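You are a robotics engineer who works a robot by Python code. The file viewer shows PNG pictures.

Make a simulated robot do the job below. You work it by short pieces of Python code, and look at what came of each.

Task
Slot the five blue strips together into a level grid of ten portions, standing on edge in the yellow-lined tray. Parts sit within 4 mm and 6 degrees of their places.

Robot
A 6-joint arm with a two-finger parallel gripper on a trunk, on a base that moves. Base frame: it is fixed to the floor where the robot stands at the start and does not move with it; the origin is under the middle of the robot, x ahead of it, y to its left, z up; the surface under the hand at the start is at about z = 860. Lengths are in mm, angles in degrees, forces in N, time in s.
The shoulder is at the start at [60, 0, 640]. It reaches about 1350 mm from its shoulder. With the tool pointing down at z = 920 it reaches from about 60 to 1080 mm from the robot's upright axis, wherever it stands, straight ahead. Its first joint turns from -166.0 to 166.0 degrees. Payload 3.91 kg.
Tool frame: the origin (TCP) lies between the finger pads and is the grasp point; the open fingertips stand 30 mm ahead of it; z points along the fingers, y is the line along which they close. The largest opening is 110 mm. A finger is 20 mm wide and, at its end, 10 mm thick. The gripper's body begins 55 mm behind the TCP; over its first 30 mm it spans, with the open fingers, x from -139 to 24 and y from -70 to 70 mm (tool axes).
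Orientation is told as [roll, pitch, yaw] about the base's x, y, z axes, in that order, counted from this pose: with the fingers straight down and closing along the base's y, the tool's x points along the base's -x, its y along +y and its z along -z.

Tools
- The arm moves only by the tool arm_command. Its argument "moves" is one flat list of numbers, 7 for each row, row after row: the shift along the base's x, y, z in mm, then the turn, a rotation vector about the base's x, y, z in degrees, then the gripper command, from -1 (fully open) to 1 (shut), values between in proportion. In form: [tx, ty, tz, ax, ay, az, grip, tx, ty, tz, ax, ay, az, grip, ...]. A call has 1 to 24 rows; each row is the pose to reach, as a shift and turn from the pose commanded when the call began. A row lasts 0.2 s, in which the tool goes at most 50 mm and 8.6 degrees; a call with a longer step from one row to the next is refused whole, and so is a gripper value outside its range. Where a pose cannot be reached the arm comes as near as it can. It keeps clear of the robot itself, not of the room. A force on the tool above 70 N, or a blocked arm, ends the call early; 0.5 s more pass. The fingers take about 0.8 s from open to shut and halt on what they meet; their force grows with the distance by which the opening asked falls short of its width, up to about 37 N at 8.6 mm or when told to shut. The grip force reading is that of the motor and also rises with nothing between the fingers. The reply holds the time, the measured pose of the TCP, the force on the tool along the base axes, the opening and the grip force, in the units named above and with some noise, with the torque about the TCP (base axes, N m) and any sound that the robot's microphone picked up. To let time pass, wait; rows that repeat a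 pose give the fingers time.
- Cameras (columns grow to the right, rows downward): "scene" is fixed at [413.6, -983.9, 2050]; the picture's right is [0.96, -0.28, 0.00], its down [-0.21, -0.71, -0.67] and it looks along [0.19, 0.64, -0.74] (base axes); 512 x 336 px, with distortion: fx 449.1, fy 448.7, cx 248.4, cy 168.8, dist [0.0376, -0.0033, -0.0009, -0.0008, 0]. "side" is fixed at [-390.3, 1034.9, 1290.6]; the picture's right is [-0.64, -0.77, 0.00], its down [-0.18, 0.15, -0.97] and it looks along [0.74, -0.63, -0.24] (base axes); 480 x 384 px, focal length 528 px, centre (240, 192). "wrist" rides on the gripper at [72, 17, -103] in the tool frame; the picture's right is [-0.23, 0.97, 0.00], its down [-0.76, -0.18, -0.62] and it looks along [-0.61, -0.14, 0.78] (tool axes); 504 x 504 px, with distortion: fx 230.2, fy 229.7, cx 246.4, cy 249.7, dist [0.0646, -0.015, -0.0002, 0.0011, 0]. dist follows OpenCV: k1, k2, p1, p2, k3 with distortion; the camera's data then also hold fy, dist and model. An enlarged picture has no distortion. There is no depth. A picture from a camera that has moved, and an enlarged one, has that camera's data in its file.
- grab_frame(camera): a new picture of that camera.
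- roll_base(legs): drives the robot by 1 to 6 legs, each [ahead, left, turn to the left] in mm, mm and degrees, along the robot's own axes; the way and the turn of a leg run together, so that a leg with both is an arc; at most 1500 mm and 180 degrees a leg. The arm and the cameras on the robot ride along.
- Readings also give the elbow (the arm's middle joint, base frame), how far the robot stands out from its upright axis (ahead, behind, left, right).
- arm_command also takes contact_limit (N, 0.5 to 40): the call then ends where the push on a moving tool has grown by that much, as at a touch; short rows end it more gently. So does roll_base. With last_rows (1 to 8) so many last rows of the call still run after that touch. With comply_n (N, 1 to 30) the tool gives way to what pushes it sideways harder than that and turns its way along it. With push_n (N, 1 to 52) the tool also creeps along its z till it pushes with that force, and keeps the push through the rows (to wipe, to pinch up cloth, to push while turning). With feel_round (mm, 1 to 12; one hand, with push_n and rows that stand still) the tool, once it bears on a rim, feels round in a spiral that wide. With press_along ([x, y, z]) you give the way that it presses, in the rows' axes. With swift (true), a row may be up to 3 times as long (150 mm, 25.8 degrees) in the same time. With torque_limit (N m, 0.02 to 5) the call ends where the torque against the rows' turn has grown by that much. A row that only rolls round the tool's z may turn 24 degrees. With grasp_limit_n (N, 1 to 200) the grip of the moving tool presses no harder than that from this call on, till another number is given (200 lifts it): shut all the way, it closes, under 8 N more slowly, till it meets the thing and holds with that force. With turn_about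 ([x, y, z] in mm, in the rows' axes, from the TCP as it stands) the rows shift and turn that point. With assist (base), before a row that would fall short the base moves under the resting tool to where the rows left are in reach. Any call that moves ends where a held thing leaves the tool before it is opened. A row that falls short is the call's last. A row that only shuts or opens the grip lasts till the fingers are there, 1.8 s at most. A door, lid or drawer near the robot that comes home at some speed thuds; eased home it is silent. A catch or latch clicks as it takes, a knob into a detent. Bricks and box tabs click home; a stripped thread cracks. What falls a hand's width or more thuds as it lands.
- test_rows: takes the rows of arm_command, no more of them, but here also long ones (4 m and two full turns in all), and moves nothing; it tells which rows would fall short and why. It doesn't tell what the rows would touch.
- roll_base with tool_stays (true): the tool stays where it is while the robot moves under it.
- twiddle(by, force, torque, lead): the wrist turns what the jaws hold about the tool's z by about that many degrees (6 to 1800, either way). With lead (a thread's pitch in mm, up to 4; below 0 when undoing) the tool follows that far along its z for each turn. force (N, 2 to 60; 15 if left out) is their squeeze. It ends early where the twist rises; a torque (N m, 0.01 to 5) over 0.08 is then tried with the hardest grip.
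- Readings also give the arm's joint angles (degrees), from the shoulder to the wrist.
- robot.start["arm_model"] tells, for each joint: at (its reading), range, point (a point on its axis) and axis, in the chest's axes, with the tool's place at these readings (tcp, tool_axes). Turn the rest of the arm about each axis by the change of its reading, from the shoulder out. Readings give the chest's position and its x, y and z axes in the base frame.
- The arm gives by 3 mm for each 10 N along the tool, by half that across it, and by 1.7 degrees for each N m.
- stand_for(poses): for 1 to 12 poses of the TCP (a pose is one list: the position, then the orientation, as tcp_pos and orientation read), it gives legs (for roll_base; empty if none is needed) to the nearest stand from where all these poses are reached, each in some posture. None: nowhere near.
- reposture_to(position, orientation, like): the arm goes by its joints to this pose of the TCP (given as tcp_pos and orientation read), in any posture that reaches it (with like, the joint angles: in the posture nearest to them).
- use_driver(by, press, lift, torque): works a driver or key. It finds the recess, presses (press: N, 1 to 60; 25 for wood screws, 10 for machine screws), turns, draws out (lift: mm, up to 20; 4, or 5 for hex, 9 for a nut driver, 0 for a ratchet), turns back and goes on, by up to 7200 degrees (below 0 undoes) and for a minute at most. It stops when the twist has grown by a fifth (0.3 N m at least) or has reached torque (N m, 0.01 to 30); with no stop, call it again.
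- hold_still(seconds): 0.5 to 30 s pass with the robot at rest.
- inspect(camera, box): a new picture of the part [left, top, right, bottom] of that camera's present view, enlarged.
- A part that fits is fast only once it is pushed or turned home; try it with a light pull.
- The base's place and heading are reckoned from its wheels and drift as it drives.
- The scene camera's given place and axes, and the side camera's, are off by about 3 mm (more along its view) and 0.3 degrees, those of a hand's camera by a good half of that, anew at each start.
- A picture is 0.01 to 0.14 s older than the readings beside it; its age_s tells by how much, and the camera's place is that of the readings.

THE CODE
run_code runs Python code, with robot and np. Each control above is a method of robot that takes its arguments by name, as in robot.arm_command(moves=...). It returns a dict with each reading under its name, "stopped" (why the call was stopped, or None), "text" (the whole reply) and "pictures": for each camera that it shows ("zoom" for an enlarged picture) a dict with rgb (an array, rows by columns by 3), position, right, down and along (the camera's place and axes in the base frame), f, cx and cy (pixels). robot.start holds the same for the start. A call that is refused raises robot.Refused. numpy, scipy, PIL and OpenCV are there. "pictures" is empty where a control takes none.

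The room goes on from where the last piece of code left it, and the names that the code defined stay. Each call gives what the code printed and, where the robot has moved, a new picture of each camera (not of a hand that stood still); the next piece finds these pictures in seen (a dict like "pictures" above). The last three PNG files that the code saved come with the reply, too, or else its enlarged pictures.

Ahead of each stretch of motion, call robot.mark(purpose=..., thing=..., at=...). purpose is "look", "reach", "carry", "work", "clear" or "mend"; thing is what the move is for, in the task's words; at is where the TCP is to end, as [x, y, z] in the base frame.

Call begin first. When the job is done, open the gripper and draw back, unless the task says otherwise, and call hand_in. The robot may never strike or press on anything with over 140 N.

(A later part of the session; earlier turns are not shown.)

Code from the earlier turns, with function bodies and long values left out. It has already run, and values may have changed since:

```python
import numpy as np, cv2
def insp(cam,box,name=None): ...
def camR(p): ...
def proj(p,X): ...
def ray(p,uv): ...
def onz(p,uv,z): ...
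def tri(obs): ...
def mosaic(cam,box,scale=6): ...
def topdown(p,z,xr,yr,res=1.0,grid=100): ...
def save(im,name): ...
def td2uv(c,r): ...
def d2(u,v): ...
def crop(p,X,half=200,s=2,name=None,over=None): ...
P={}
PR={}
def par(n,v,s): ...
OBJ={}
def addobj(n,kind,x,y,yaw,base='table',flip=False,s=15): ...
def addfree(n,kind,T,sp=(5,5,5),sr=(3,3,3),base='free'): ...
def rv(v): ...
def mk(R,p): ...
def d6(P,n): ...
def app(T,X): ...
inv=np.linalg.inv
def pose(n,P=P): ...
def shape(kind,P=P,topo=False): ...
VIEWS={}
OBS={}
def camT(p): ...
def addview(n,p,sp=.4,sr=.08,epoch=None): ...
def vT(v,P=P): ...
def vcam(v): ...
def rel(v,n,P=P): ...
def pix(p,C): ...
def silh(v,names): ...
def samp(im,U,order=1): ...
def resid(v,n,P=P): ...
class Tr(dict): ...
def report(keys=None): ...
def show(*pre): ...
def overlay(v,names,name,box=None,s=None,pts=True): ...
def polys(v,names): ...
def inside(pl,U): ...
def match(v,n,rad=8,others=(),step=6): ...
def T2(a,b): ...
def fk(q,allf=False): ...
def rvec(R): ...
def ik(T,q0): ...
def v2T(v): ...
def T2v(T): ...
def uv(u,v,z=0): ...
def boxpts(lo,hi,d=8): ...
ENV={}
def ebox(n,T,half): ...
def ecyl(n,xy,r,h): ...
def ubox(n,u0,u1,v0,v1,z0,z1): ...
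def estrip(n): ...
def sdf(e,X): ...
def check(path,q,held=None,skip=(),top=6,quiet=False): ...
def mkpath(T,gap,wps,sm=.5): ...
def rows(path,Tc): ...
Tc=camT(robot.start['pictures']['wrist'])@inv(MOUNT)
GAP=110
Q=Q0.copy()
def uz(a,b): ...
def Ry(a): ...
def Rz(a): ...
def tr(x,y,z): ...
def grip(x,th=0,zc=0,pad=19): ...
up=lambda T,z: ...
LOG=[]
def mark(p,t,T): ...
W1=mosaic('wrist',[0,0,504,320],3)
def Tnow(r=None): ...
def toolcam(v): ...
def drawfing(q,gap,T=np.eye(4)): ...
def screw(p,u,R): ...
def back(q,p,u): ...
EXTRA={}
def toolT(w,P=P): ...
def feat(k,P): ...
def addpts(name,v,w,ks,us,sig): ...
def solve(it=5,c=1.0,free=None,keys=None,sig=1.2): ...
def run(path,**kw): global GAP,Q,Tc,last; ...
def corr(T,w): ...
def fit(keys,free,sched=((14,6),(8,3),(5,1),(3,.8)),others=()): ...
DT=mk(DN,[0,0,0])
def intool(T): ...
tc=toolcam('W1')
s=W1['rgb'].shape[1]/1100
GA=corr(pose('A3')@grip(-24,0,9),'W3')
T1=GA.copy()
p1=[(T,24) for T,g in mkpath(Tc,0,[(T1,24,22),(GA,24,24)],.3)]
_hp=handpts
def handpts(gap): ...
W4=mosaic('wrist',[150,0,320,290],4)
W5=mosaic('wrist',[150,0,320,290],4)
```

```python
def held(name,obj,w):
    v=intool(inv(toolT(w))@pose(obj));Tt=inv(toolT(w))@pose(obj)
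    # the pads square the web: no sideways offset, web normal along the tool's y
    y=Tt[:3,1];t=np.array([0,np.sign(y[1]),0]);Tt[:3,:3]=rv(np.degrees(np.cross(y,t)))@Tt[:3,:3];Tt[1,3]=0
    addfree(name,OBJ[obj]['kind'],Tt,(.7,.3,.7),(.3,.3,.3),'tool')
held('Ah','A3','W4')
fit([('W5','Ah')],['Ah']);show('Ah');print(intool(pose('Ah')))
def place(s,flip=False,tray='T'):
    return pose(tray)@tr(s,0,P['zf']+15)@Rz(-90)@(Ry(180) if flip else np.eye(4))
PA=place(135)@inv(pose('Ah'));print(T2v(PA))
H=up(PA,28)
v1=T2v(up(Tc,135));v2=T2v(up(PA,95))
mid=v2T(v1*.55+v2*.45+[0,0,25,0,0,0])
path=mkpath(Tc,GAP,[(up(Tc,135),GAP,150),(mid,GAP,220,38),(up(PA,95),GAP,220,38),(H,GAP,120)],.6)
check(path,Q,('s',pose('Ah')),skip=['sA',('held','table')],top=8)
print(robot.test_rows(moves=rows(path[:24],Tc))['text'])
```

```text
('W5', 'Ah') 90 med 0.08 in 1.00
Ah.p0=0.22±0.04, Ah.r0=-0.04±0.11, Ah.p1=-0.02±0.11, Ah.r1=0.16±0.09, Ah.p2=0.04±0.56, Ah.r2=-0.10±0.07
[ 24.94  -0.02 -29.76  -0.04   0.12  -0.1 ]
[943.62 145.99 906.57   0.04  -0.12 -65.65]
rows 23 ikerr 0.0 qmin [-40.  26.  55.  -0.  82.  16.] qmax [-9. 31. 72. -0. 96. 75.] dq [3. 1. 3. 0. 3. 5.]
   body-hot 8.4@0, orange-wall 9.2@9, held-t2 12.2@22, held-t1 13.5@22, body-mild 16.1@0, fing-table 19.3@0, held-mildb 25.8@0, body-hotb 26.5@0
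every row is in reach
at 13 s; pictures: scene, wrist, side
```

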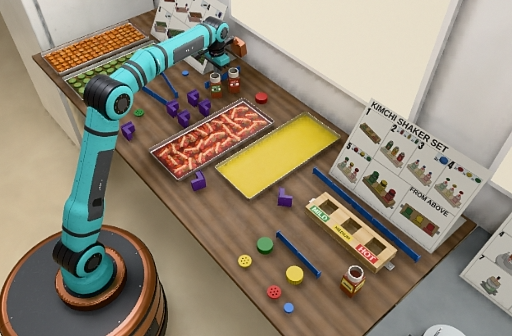

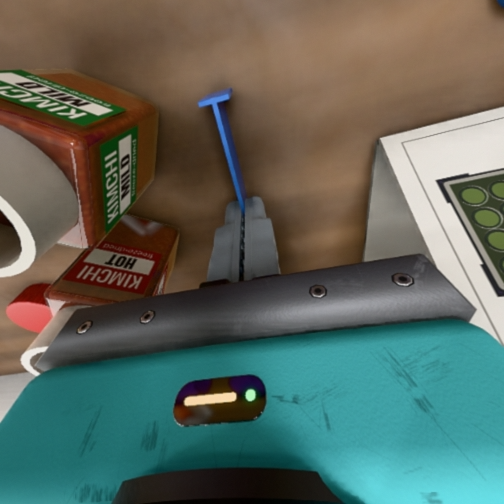

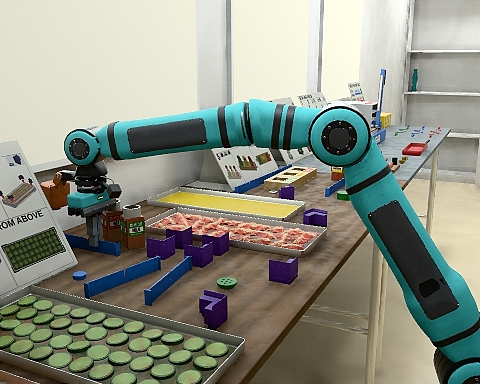

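```python
H=up(PA,25)
mid=tr(*uv(-50,0))@mid
path=mkpath(Tc,GAP,[(up(Tc,135),GAP,150),(mid,GAP,220,38),(up(PA,95),GAP,220,38),(H,GAP,120)],.6)
check(path,Q,('s',pose('Ah')),skip=['sA',('held','table')],top=8)
mark('carry','first short blue strip',PA)
r=run(path)
W6=mosaic('wrist',[0,0,504,320],3);addview('W6',W6,1.8,.15)
S6=mosaic('scene',[215,70,360,200]);addview('S6',S6);S6['with']='W6'
D6=mosaic('side',[140,120,310,225]);addview('D6',D6);D6['with']='W6'
def full(v,names,name,pts=True): overlay(v,names,name,box=[0,0,VIEWS[v]['rgb'].shape[1],VIEWS[v]['rgb'].shape[0]],pts=pts)
full('W6',['Ah','T'],'a.png');full('S6',['Ah','T'],'b.png');full('D6',['Ah','T'],'c.png')
```

```text
rows 23 ikerr 0.0 qmin [-40.  21.  56.  -0.  82.  16.] qmax [-9. 31. 72. -0. 95. 75.] dq [3. 2. 3. 0. 3. 5.]
   body-hot 8.4@0, held-t2 9.2@22, held-t1 10.9@22, body-mild 16.1@0, fing-table 19.3@0, held-mildb 25.8@0, body-hotb 26.5@0, body-mildb 27.0@0
cmd [943.62 145.99 931.57   0.04  -0.12 -65.65] | cam [941.95 146.43 932.51   0.06  -0.26 -65.61] | read [943.4, 146.0, 932.3] [-0.1, -0.2, -65.5]
   F [0.6, -0.2, 0.0] M [-0.01, -0.02, -0.01] gap 0.8 grip 37.1 t 17.7 stopped None {}
at 18 s; pictures: scene, wrist, side, a.png, b.png, c.png
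```

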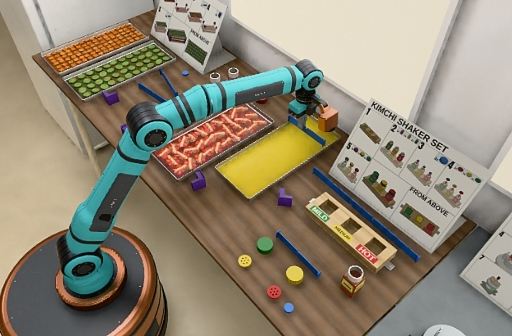

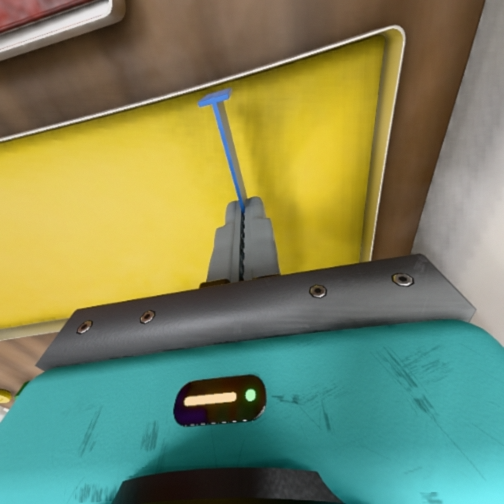

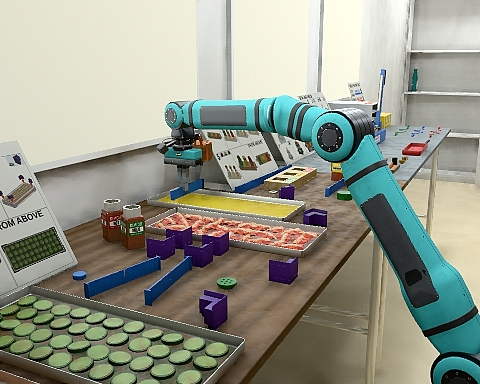

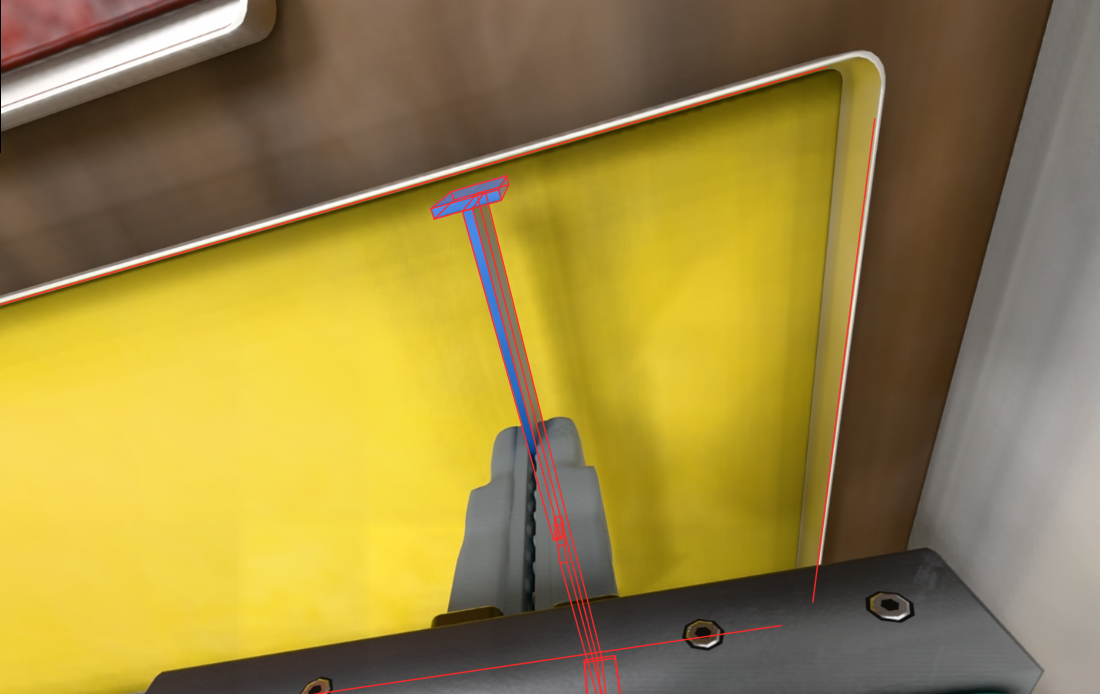

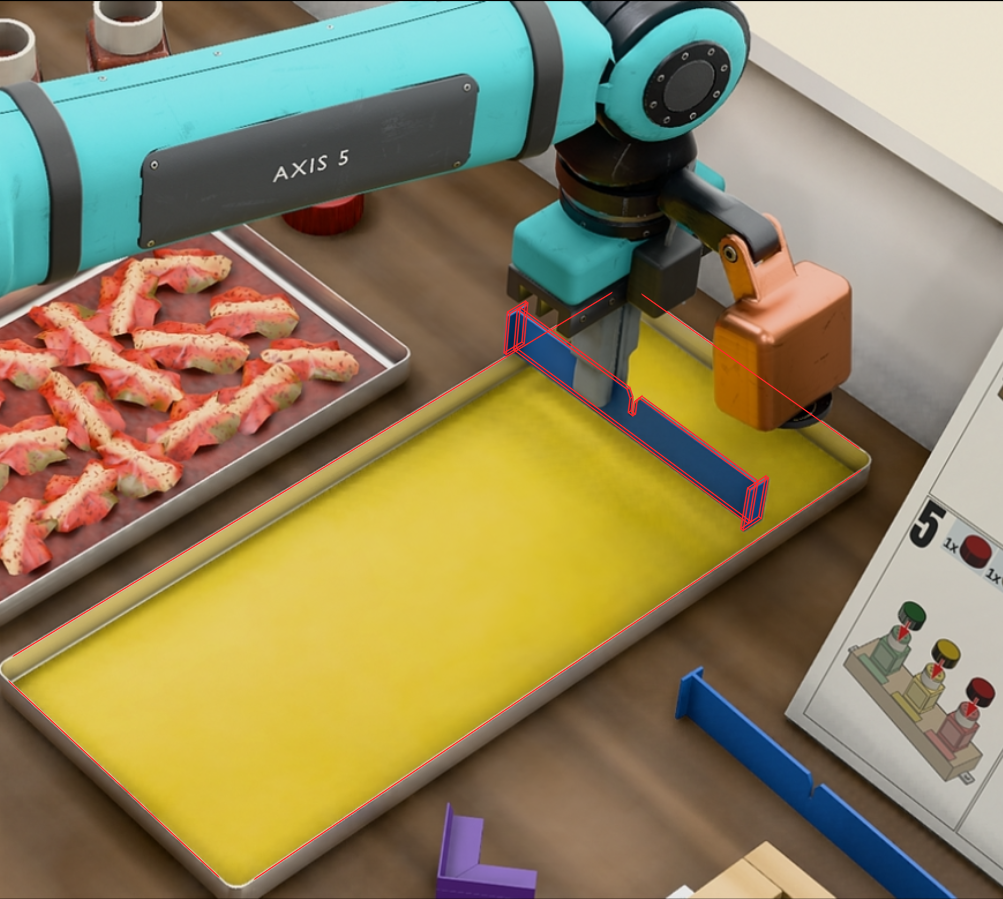

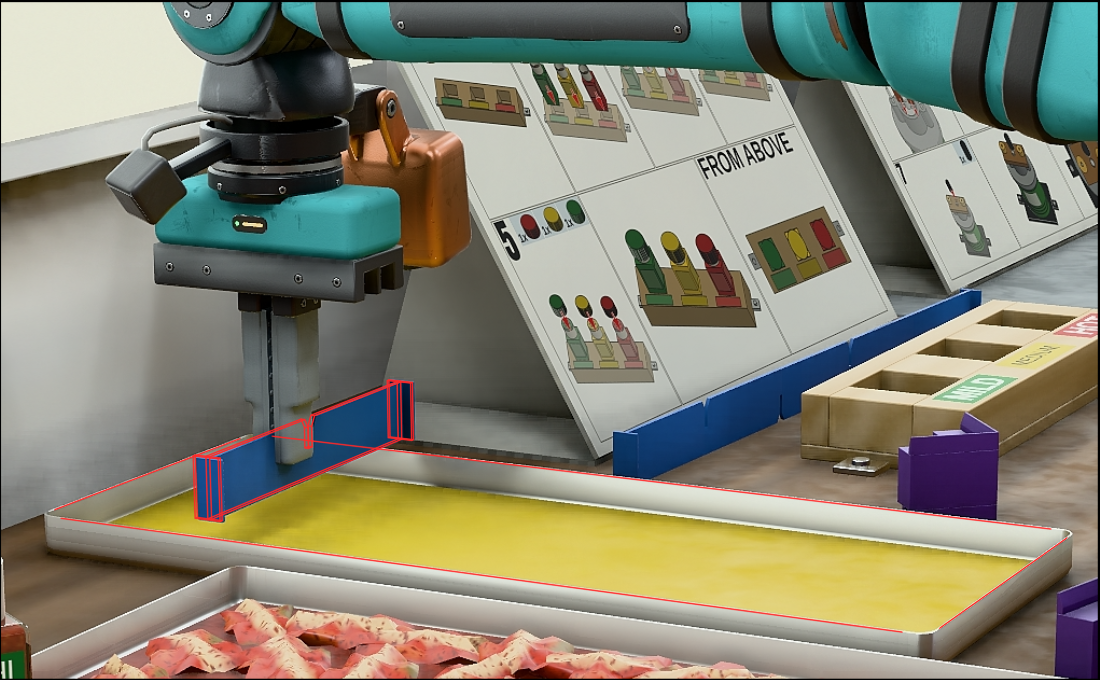

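```python
def occ(v,gap):
    q=toolcam(v);m=np.zeros(q['rgb'].shape[:2],np.uint8)
    U=proj(q,[[24,-58,-54],[24,58,-54],[24,90,-90],[24,-90,-90]]);cv2.fillPoly(m,[U.astype(np.int32)],1)
    for s in(-1,1):
        for z0,z1,w in[(0,30,10.5),(-55,0,16)]:
            X=[[x,s*y,z] for x in(-10.5,10.5) for y in(gap/2,gap/2+w) for z in(z0,z1)]
            cv2.fillPoly(m,[cv2.convexHull(proj(q,X).astype(np.float32)).astype(np.int32)],1)
    VIEWS[v]['occ']=cv2.dilate(m,np.ones((9,9),np.uint8))
def tie(w,r=None):
    x=np.array((r or last)['tcp_pos'],float);EXTRA['tcp'+w]=lambda P:(toolT(w,P)[:3,3]-x)/1.0
occ('W6',1);tie('W6');tie('W1',LOG[0][1])
fit([('W6','T'),('S6','T'),('S6','Ah'),('D6','Ah')],['W6'],((10,5),(8,3),(5,1),(3,.8)))
OBS.pop(('D0','T'))
solve(4,.7)
report([k for k in OBS if k[0][1]=='6']);show('dims');show('wrist');show('W6');show('Ah');show('T')
def err(Tobj,Tgoal): return T2v(inv(Tgoal)@Tobj@DT)
print(T2v(toolT('W6')));print('strip vs place',err(toolT('W6')@pose('Ah'),place(135)))
full('W6',['T'],'a.png')
crop(vcam('W6'),app(pose('T'),[215,85,10]),(150,120),3.5,'b.png');
```

```text
('W6', 'T') 80 med 0.13 in 1.00
('S6', 'T') 132 med 0.09 in 1.00
('S6', 'Ah') 101 med 0.19 in 1.00
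('D6', 'Ah') 89 med 0.21 in 0.97
('W6', 'T') 80 med 0.06 in 1.00
('S6', 'T') 132 med 0.06 in 1.00
('S6', 'Ah') 101 med 0.07 in 1.00
('D6', 'Ah') 89 med 0.10 in 0.97
zt=860.16±0.67, Ls=181.33±0.29, Ll=446.46±0.74, H=30.03±0.11, t=2.09±0.06, Wf=13.70±0.08, tf=1.88±0.05, sw=3.29±0.26, cw=9.19±0.49, ch=4.72±0.48, sd=15.00±2.00, pitch=89.93±0.20, TL=453.29±0.72, TW=188.73±0.31, TH=19.57±0.18, zf=1.50±1.00
wrist.p0=-0.09±0.16, wrist.r0=-0.05±0.07, wrist.p1=-0.11±0.24, wrist.r1=-0.05±0.06, wrist.p2=-3.64±0.40, wrist.r2=0.05±0.05, wrist.b=-0.10±0.14
W6.p0=0.08±0.68, W6.r0=-0.08±0.09, W6.p1=0.44±0.60, W6.r1=0.00±0.11, W6.p2=0.85±0.62, W6.r2=-0.03±0.09
Ah.p0=0.29±0.23, Ah.r0=-0.06±0.12, Ah.p1=0.00±0.10, Ah.r1=-0.08±0.09, Ah.p2=-0.03±0.46, Ah.r2=-0.03±0.08
T.x=831.40±0.65, T.y=67.67±0.68, T.a=24.28±0.07
[942.22 145.44 932.23   0.03  -0.33 -65.58]
strip vs place [-0.14 -1.92 25.88 -0.03 -0.45  0.11]
at 18 s; pictures: a.png, b.png
```

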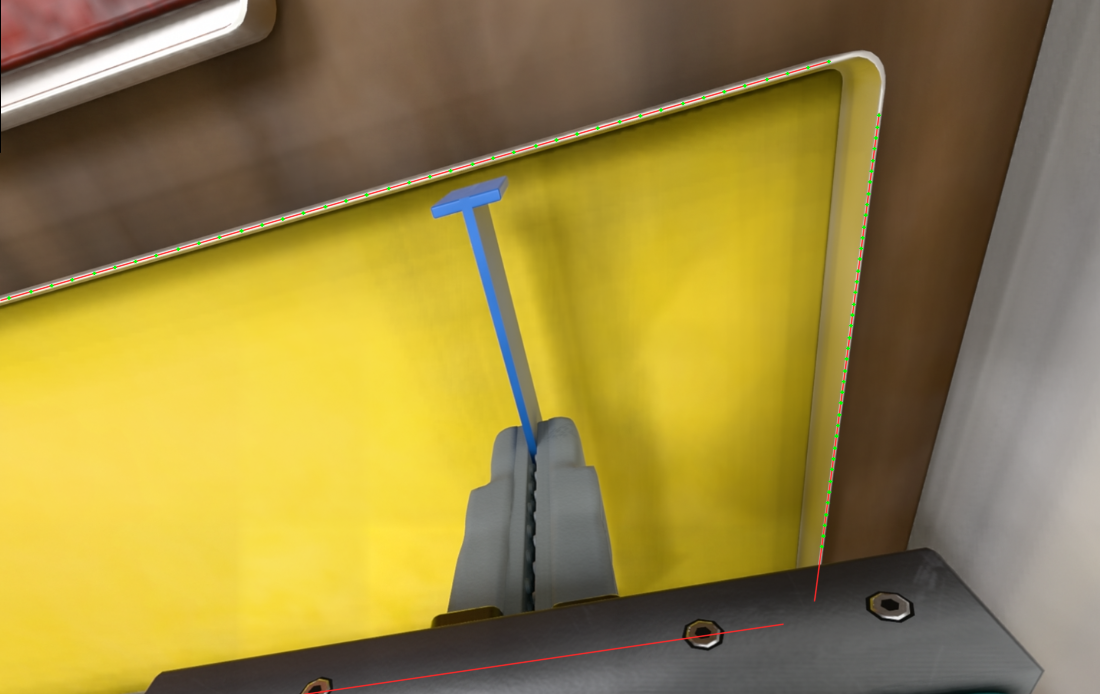

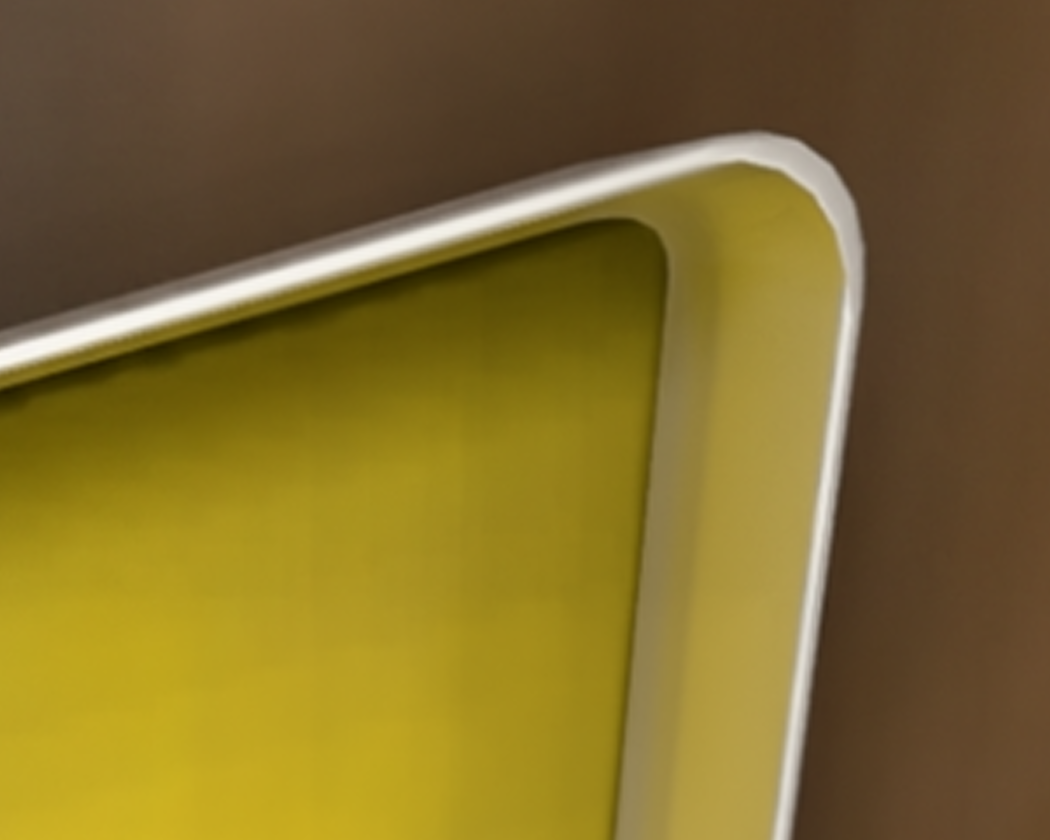

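```python
PA=corr(place(135)@inv(pose('Ah')),'W6')
path=mkpath(Tc,GAP,[(up(PA,16),GAP,24),(up(PA,3),GAP,24),(PA,GAP,8)],.3)
mark('carry','first short blue strip',PA)
r=run(path,contact_limit=3)
NV=[6]
def look(sbox=[215,70,360,200],dbox=[140,150,310,225],wbox=[0,0,504,320],ws=3):
    NV[0]+=1;k=NV[0];w=f'W{k}'
    addview(w,mosaic('wrist',wbox,ws),1.8,.15);occ(w,last['finger_gap']);tie(w)
    for c,cam,b in(('S','scene',sbox),('D','side',dbox)):
        if b: addview(f'{c}{k}',mosaic(cam,b));VIEWS[f'{c}{k}']['with']=w
    return w,f'S{k}',f'D{k}'
w,s,d=look()
fit([(w,'T'),(s,'T'),(s,'Ah'),(d,'Ah')],[w],((10,5),(8,3),(5,1),(3,.8)))
print(T2v(toolT(w)));print('strip vs place',err(toolT(w)@pose('Ah'),place(135)))
overlay(w,['Ah'],'a.png')
```

```text
cmd [945.55 146.45 905.89   0.07   0.33 -65.76] | cam [944.34 146.57 910.73   0.31   0.07 -65.51] | read [946.1, 146.5, 908.8] [0.2, 0.2, -65.5]
   F [-0.6, -0.3, -0.2] M [0.0, 0.0, 0.01] gap 0.8 grip 37.3 t 20.0 stopped stopped in row 9: the force on the tool changed by as much as was asked; the commanded pose now lies on the row's line, as far along as the tool got {'stopped in row 9': "the force on the tool changed by as much as was asked; the commanded pose now lies on the row's line, as far along as the tool got"}
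time_s: 20.0
tcp_pos: [946.1, 146.5, 908.8]
orientation: [0.2, 0.2, -65.5]
wrist_force: [-0.6, -0.3, -0.2]
torque: [0.0, 0.0, 0.01]
finger_gap: 0.8
grasp_force: 37.3
joint angles: [-9.4, 30.6, 0.0, 65.0, 0.2, 84.0, 74.9]
elbow: [396.3, 55.3, 1126.9]
joints allow a turn about the tool's z of: [90.0, -240.0]
robot x, y, heading: [-1.6, 2.1, -0.1]
stands out: [1034.0, 304.0, 305.0, 305.0]
chest position: [63.2, -0.6, 638.9]
chest axes: [[1.0, 0.0, -0.0054], [0.0, 1.0, -0.0007], [0.0054, 0.0007, 1.0]]
stopped in row 9: the force on the tool changed by as much as was asked; the commanded pose now lies on the row's line, as far along as the tool got
('W7', 'T') 80 med 0.07 in 1.00
('S7', 'T') 126 med 0.06 in 0.99
('S7', 'Ah') 92 med 0.11 in 0.99
('D7', 'Ah') 69 med 0.10 in 0.99
[944.52 145.9  909.24   0.31   0.07 -65.58]
strip vs place [ 0.17  0.51  2.71  0.25 -0.05  0.11]
at 20 s; pictures: scene, wrist, side, a.png
```

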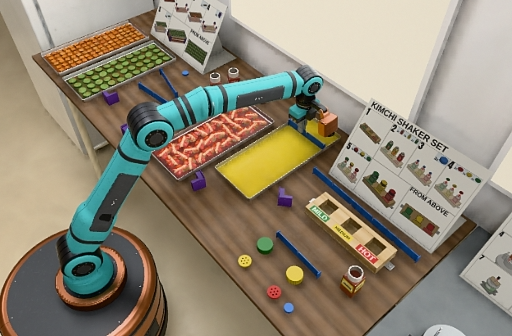

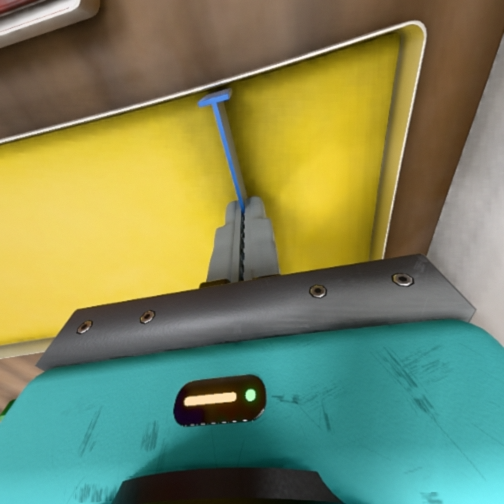

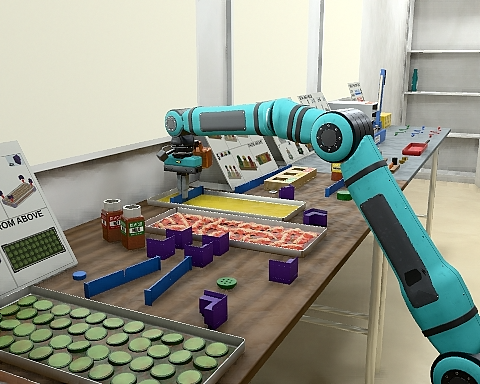

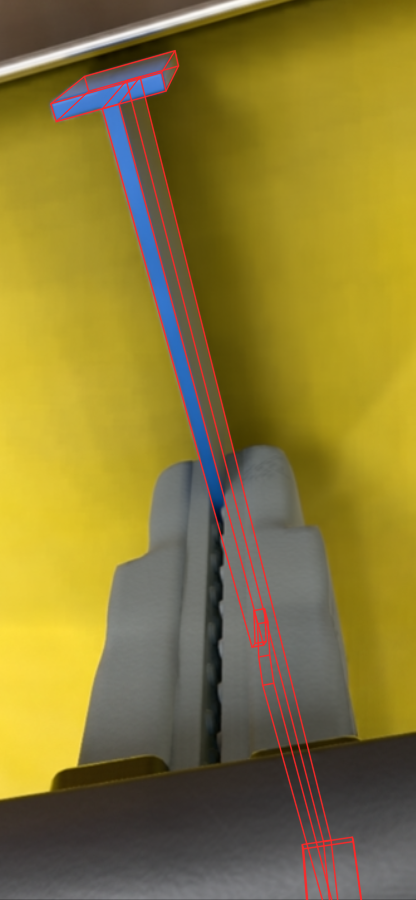

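```python
print(len(path))
import matplotlib
matplotlib.use('Agg')
import matplotlib.pyplot as plt
```

```text
9
Traceback (most recent call last):
  File "code32", line 3, in <module>
    import matplotlib
ModuleNotFoundError: No module named 'matplotlib'
at 20 s; pictures: none, as the robot has not moved
```

```python
def edgeimg(v,side,z=1.5):
    c=vcam(v);t=np.arange(-12,8,.025)
    if side in('left','right'):
        a=np.linspace(60,120,110) if v[0]=='W' else np.linspace(-100,100,110);A,B=np.meshgrid(a,(P['TW']/2+t)*(1 if side=='left' else -1),indexing='ij')
    else:
        a=np.linspace(10,70,110);B,A=np.meshgrid(a,P['TL']/2+t,indexing='ij')
    X=app(pose('T'),np.c_[A.ravel(),B.ravel(),np.full(A.size,z)]);U=proj(c,X).astype(np.float32)
    im=cv2.remap(c['rgb'],U[:,0].reshape(A.shape),U[:,1].reshape(A.shape),cv2.INTER_LINEAR)
    d=pose('T')[:3,:3].T@(X.mean(0)-c['position']);sl={'left':d[1],'right':-d[1],'far':d[0]}[side]/-d[2]
    for k in range(-12,8): cv2.line(im,(int((k+12)*40),0),(int((k+12)*40),10),(255,0,0),1);cv2.putText(im,str(k),(int((k+12)*40)+2,22),0,.4,(255,0,0),1)
    cv2.putText(im,f'{v} {side} slope {sl:.2f}',(5,100),0,.5,(0,0,0),1);return im
save(np.vstack([edgeimg(*a) for a in [('W6','left'),('S0','left'),('D0','right'),('W6','far'),('S0','far'),('D0','far')]]),'a.png')
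```

```text
at 20 s; pictures: a.png
```

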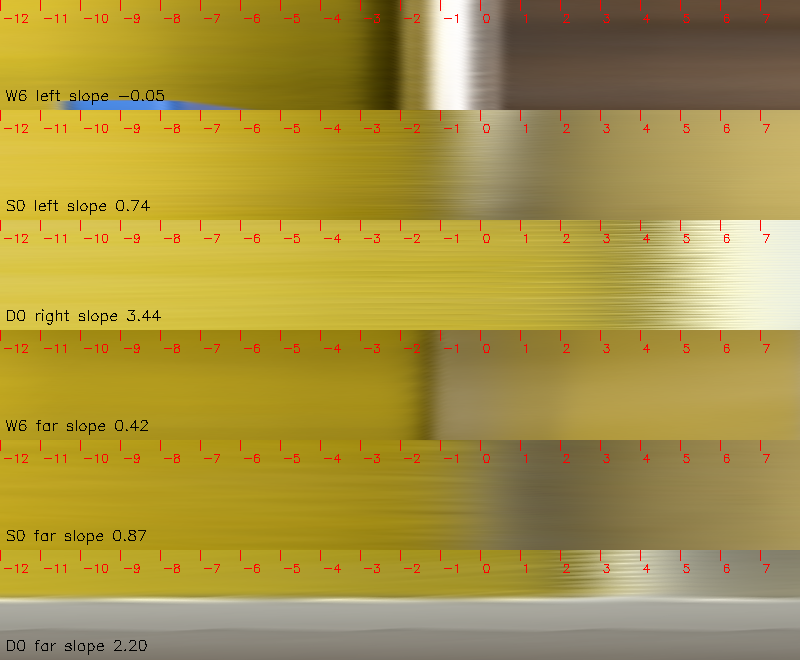

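```python
par('zf',3.4,.3)
def stand(u,v,yw): return mk(rv([0,0,yw]),uv(u,v,P['zt']+P['Ls']/2))@Ry(90)
for (u,v,yw,al) in [(520,-440,-66,45),(520,-440,-80,45),(520,-440,-95,45),(520,-470,-75,45),(560,-560,-66,45),(560,-540,-75,45),(500,-450,-70,45),(600,340,-40,45),(620,350,-45,45)]:
    TS=stand(u,v,yw)
    print('stand',u,v,yw)
    path=[(TS@grip(x,th,0),30) for x,th in [(-45,al),(-45,60),(-45,80),(-45,100),(-45,120),(-40,140),(-32,160),(-27,170)]]
    check(path,Q,skip=['sE','sC','sB'])
for n in 'BCE':
    T=pose(n)@grip(-45,45,4);print(n,T2v(T));check([(T,26)],Q,skip=['s'+n])
```

```text
stand 520 -440 -66
rows 8 ikerr 0.0 qmin [ -1.  -6.  85. -92.  59.  43.] qmax [ 27.  14. 122.  29. 115. 117.] dq [ 6.  5.  8. 27. 14. 22.]
   cam-t3 26.9@7, cam-table 38.0@7, cam-p7 45.7@7, fore-p7 49.9@7, body-p7 57.8@7, orange-gcap 70.0@0
stand 520 -440 -80
rows 8 ikerr 0.0 qmin [ -3.  -2.  89. -84.  71.  53.] qmax [ 29.  12. 117.  35. 108. 117.] dq [ 7.  4.  7. 22. 11. 15.]
   cam-t3 21.1@7, cam-table 38.0@7, body-p7 62.5@7, cam-t1 62.8@7, fore-p7 65.9@7, orange-gcap 68.5@0
stand 520 -440 -95
rows 8 ikerr 0.0 qmin [ -3.   2.  92. -78.  81.  63.] qmax [ 31.   8. 111.  40.  99. 118.] dq [ 7.  2.  6. 20.  7. 11.]
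   cam-table 38.0@7, cam-t3 42.3@7, cam-t1 49.2@7, body-p8 62.9@7, orange-gcap 68.8@0, cam-p8 72.6@7
stand 520 -470 -75
rows 8 ikerr 0.0 qmin [  0.  -2.  85. -88.  65.  49.] qmax [ 30.  15. 118.  33. 112. 116.] dq [ 6.  5.  7. 24. 12. 19.]
   cam-t3 21.3@7, cam-table 38.0@7, cam-t1 45.5@7, fore-p7 61.9@7, body-p8 69.6@7, body-p7 69.7@7
stand 560 -560 -66
rows 8 ikerr 23.2 qmin [  8.   3.  70. -96.  53.  41.] qmax [ 30.  25. 113.  29. 115. 116.] dq [ 5.  6.  9. 31. 16. 26.]
   cam-p8 23.5@7, cam-t1 37.3@7, cam-table 38.0@7, cam-t3 38.7@7, orange-med 38.8@0, orange-medb 47.2@0
stand 560 -540 -75
rows 8 ikerr 0.7 qmin [  5.   5.  73. -90.  63.  50.] qmax [ 30.  23. 111.  33. 115. 115.] dq [ 5.  5.  8. 26. 13. 20.]
   cam-p8 12.3@7, cam-t1 25.1@7, cam-table 38.0@7, cam-t3 41.3@7, body-p8 46.9@7, orange-med 49.6@0
stand 500 -450 -70
rows 8 ikerr 0.0 qmin [ -0.  -6.  87. -90.  61.  45.] qmax [ 29.  13. 122.  30. 114. 116.] dq [ 6.  5.  8. 26. 13. 21.]
   cam-t3 28.9@7, cam-table 38.0@7, fore-p7 49.9@7, cam-p7 50.6@7, body-p7 59.4@7, cam-t1 64.5@7
stand 600 340 -40
rows 8 ikerr 0.0 qmin [-76.   5.  89. -69.  84.  77.] qmax [-44.  15.  99.  45. 108. 120.] dq [ 7.  3.  4. 20.  7.  9.]
   cam-cuc 17.9@7, orange-p3 35.2@0, cam-table 38.0@7, orange-p5 47.0@0, body-p1 56.9@7, orange-p4 74.0@0
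stand 620 350 -45
rows 8 ikerr 0.0 qmin [-74.   7.  86. -68.  81.  81.] qmax [-44.  19.  95.  46. 112. 120.] dq [ 6.  3.  4. 20.  7. 10.]
   cam-cuc 17.9@7, orange-p3 35.2@0, cam-table 38.0@7, orange-p5 46.0@0, body-p1 68.8@7, body-cuc 77.7@7
B [499.04 636.39 892.61   0.   -45.   -78.67]
rows 1 ikerr 0.0 qmin [-62.  30.  74. -29. 111. 139.] qmax [-62.  30.  74. -29. 111. 139.] dq 
   fing-table 4.3@0, cam-cuc 17.3@0, body-cuc 34.4@0, fing-cuc 36.5@0, cam-table 37.5@0, body-table 54.5@0
C [409.39 567.58 892.61  -0.   -45.   -58.58]
rows 1 ikerr 0.0 qmin [-68.  17.  94. -35.  98. 131.] qmax [-68.  17.  94. -35.  98. 131.] dq 
   fing-table 4.3@0, cam-cuc 17.3@0, cam-table 37.5@0, body-p1 40.9@0, body-cuc 41.1@0, body-table 54.5@0
E [ 725.89 -294.01  892.61   -0.    -45.    -67.76]
rows 1 ikerr 0.0 qmin [ 15.   7. 108. -50.  47.  83.] qmax [ 15.   7. 108. -50.  47.  83.] dq 
   fing-table 4.3@0, fing-gcap 9.2@0, body-gcap 34.7@0, cam-p8 35.2@0, cam-table 37.5@0, body-p8 38.7@0
at 20 s; pictures: none, as the robot has not moved
```

```python
Tc=mk(PA[:3,:3],[PA[0,3],PA[1,3],908.7])
T=up(Tc,-.6)
mark('clear','first short blue strip',up(T,60))
r=run([(T,GAP),(T,26)])
addobj('A4','s',*place(135)[:2,3],T2v(place(135)@DT)[5],base='tray');estrip('A4')
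GB=pose('B')@grip(-24,0,6)
mid=v2T((T2v(Tc)+T2v(GB))/2+[-25,-25,135,0,0,0])
path=mkpath(Tc,26,[(up(Tc,70),26,130),(mid,26,230),(up(GB,110),26,230),(up(GB,35),26,130)],.6)
check(path,Q,skip=['sA'])
mark('reach','second short blue strip',GB)
r=run(path)
w,s,d=look(sbox=[215,100,360,200],dbox=[60,170,310,310],wbox=[130,0,340,300],ws=4)
fit([(w,'B')],[w],((22,10),(14,6),(8,3),(5,1),(3,.8)))
fit([(s,'A4'),(d,'A4'),(s,'T')],['A4'])
print('A vs place',err(pose('A4'),place(135)))
print(T2v(toolT(w)));print('B in tool',intool(inv(toolT(w))@pose('B')))
overlay(w,['B'],'a.png');overlay(s,['A4','T'],'b.png')
```

```text
cmd [945.55 146.45 908.1    0.07   0.33 -65.76] | cam [944.05 146.69 910.27   0.24   0.04 -65.5 ] | read [945.8, 146.6, 908.3] [0.1, 0.1, -65.5]
   F [-0.1, 0.3, 0.6] M [0.02, -0.01, -0.01] gap 25.8 grip 0.0 t 20.6 stopped None {}
rows 23 ikerr 0.0 qmin [-53.  12.  59.   0.  79.  75.] qmax [ -9.  32.  85.   0.  91. 132.] dq [4. 3. 4. 0. 2. 5.]
   fing-sB 18.8@22, fing-table 22.6@0, upper-table 33.3@2, fing-mild 42.0@13, fing-t2 56.1@0, fing-mildb 61.2@13
cmd [505.8  602.63 935.18   0.     0.   -78.67] | cam [504.56 603.4  935.62   0.24  -0.31 -78.63] | read [505.5, 602.7, 934.7] [0.1, -0.4, -78.6]
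   F [0.1, 0.4, -0.2] M [0.01, 0.04, -0.04] gap 25.8 grip 0.0 t 25.7 stopped None {}
('W8', 'B') 132 med 0.08 in 1.00
('S8', 'A4') 101 med 0.09 in 0.99
('D8', 'A4') 68 med 0.71 in 0.97
('S8', 'T') 158 med 0.08 in 1.00
A vs place [-0.38  0.84  0.02  0.    0.    0.11]
[504.4  603.09 935.01   0.07  -0.31 -78.57]
B in tool [ 24.4    1.18 -59.97  -0.07   0.31  -0.1 ]
at 26 s; pictures: scene, wrist, side, a.png, b.png
```

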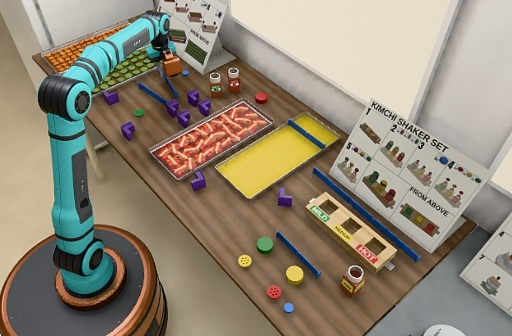

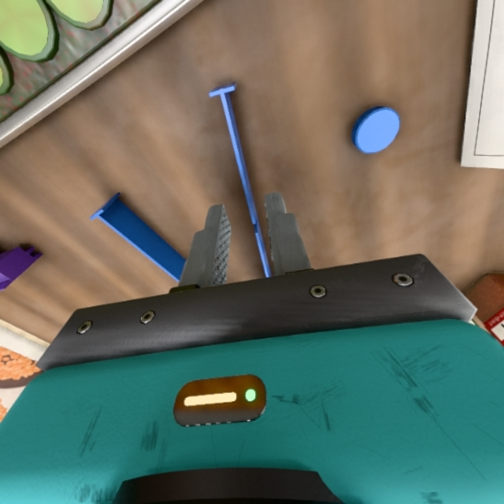

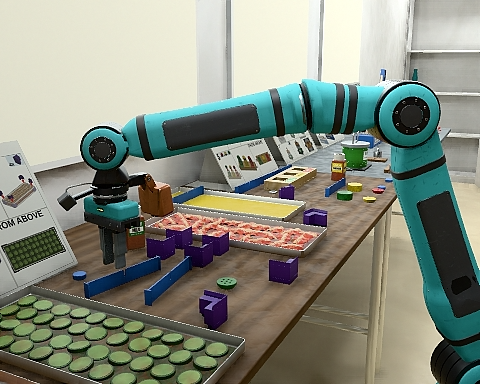

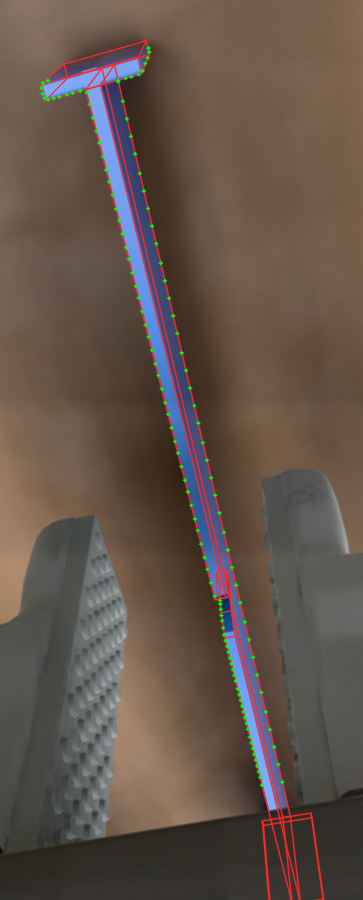

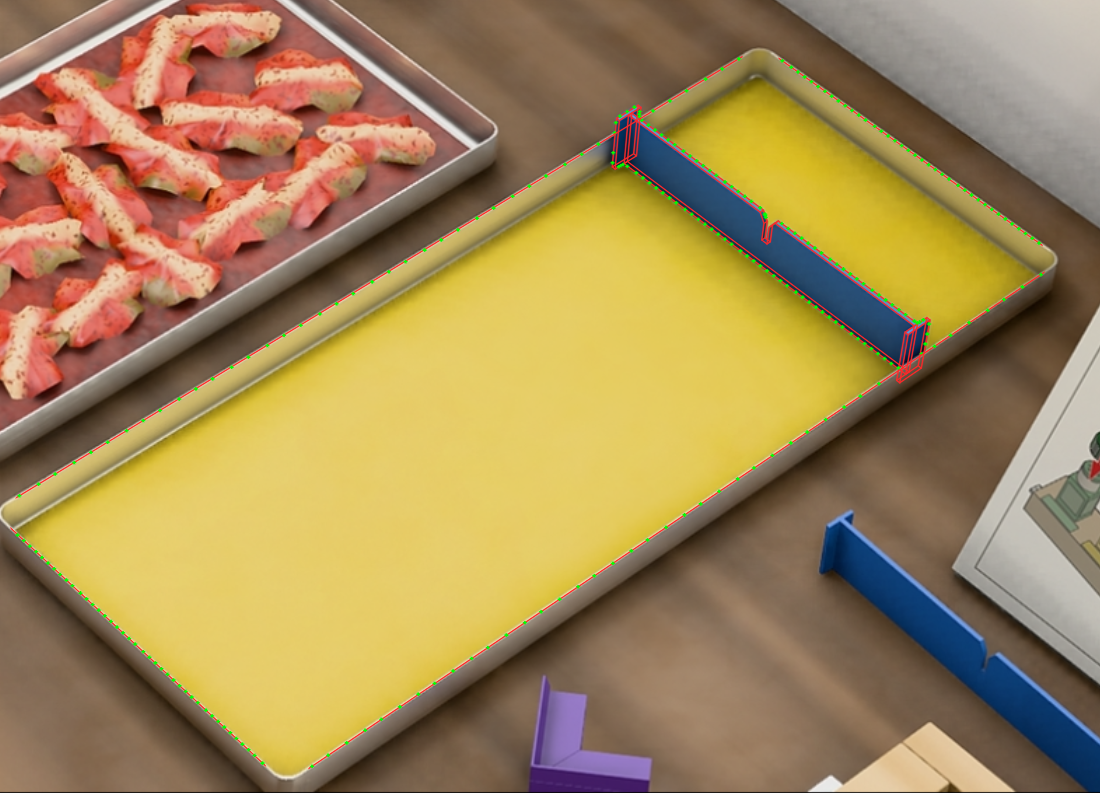

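```python
PR['zf']=(3.4,1)
solve(3,.7);show('dims');print('A vs place',err(pose('A4'),place(135)))
GB=corr(pose('B')@grip(-24,0,6),'W8')
mark('reach','second short blue strip',GB)
r=run(mkpath(Tc,26,[(GB,26,60)],.4))
if not r['stopped'] and np.linalg.norm(r['wrist_force'])<3:
    r=run([(Tc,.6)])
    w,s,d=look(None,None,[130,0,340,300],4)
    held('Bh','B',w)
    for i in(0,2): PR[f'Bh.p{i}']=(0,1.2)
    fit([(w,'Bh')],['Bh']);print(intool(pose('Bh')));overlay(w,['Bh'],'a.png')
```

```text
zt=860.09±0.59, Ls=181.29±0.24, Ll=446.37±0.61, H=30.04±0.10, t=2.10±0.06, Wf=13.70±0.08, tf=1.88±0.04, sw=3.28±0.26, cw=9.17±0.48, ch=4.75±0.47, sd=15.00±2.00, pitch=89.91±0.19, TL=453.31±0.59, TW=188.68±0.25, TH=19.53±0.16, zf=4.01±0.15
A vs place [-0.12  0.27  0.02  0.    0.    0.17]
cmd [507.23 602.18 900.3   -0.1    0.32 -78.76] | cam [507.29 602.38 900.69  -0.05   0.42 -78.63] | read [507.8, 603.6, 899.8] [-0.2, 0.4, -78.5]
   F [-0.5, 0.7, -1.3] M [-0.02, -0.01, 0.01] gap 25.8 grip 0.1 t 27.1 stopped None {}
cmd [507.23 602.18 900.3   -0.1    0.32 -78.76] | cam [506.61 603.49 901.54   0.08   0.11 -78.72] | read [507.1, 604.2, 900.3] [-0.1, 0.2, -78.6]
   F [0.0, -0.3, 1.7] M [0.1, 0.04, -0.01] gap 1.2 grip 23.7 t 28.9 stopped None {'mean force': [0.05, -0.06, 0.15]}
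('W9', 'Bh') 100 med 0.08 in 0.96
[ 24.71  -0.1  -26.44   0.08  -0.28  -0.01]
at 29 s; pictures: scene, wrist, side, a.png
```

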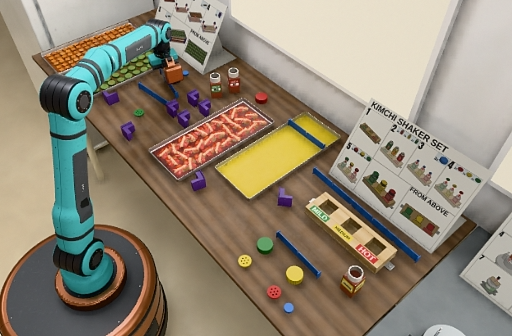

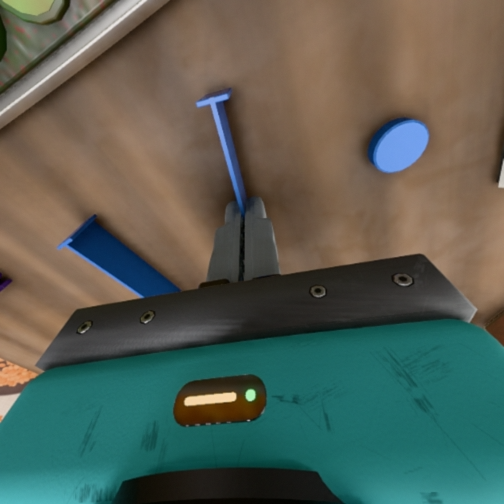

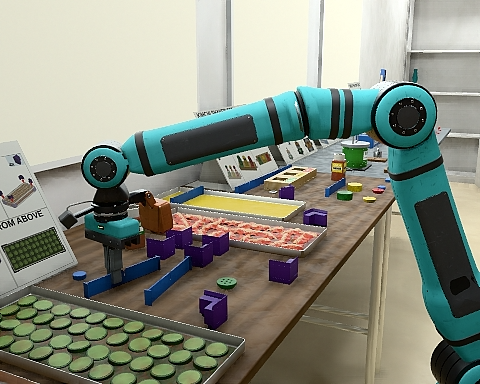

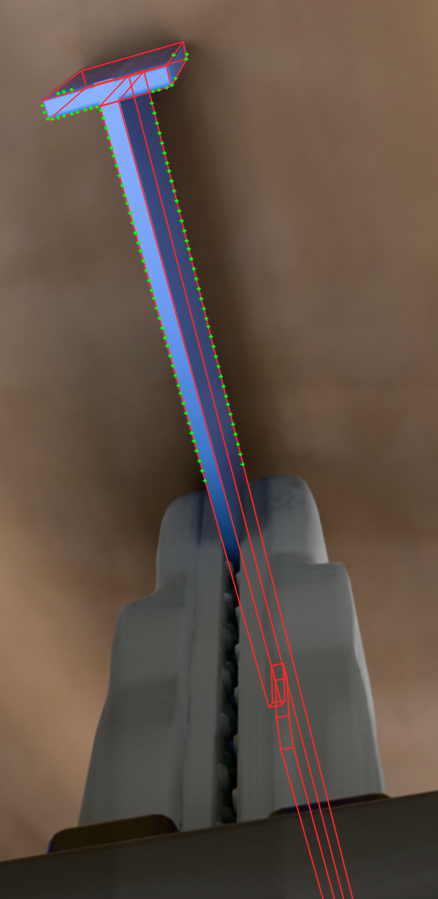

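```python
ENV.pop('sB')
PB=place(-45)@inv(pose('Bh'))
mid=v2T((T2v(Tc)+T2v(PB))/2+[0,0,100,0,0,0])
path=mkpath(Tc,GAP,[(up(Tc,85),GAP,140),(mid,GAP,220),(up(PB,75),GAP,220),(up(PB,22),GAP,110)],.6)
check(path,Q,('s',pose('Bh')),skip=[('held','table')],top=8)
mark('carry','second short blue strip',PB)
r=run(path)
w,s,d=look()
fit([(w,'T'),(s,'T'),(s,'Bh'),(d,'Bh'),(s,'A4'),('W9','Bh')],[w,'Bh'],((10,5),(8,3),(5,1),(3,.8)))
print(intool(pose('Bh')));print(T2v(toolT(w)));print('strip vs place',err(toolT(w)@pose('Bh'),place(-45)))
full(w,['Bh','A4','T'],'a.png');overlay(s,['Bh','A4','T'],'b.png')
```

```text
rows 23 ikerr 0.0 qmin [-53.   8.  82.   0.  76.  71.] qmax [ -6.  16.  89.   0.  84. 132.] dq [4. 2. 2. 0. 2. 5.]
   held-t2 8.5@22, held-t1 9.9@22, fing-table 14.6@0, held-cuc 27.7@1, held-p5 31.6@4, held-p6 40.8@7, orange-p5 42.7@0, held-p3 42.9@5
cmd [780.86  71.81 927.67  -0.08   0.28 -65.69] | cam [778.73  71.31 928.15  -0.21   0.17 -65.66] | read [779.3, 71.7, 928.5] [-0.4, 0.2, -65.7]
   F [0.0, 0.2, 1.2] M [0.0, -0.01, -0.01] gap 1.2 grip 23.9 t 34.4 stopped None {}
('W10', 'T') 80 med 0.09 in 1.00
('S10', 'T') 145 med 0.07 in 1.00
('S10', 'Bh') 85 med 0.07 in 0.98
('D10', 'Bh') 66 med 0.16 in 0.97
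('S10', 'A4') 101 med 0.05 in 0.99
('W9', 'Bh') 104 med 0.07 in 1.00
[ 24.63  -0.07 -26.07   0.05  -0.23  -0.03]
[779.79  71.58 928.93  -0.31   0.16 -65.67]
strip vs place [-0.25 -1.13 23.69 -0.25 -0.06 -0.  ]
at 34 s; pictures: scene, wrist, side, a.png, b.png
```

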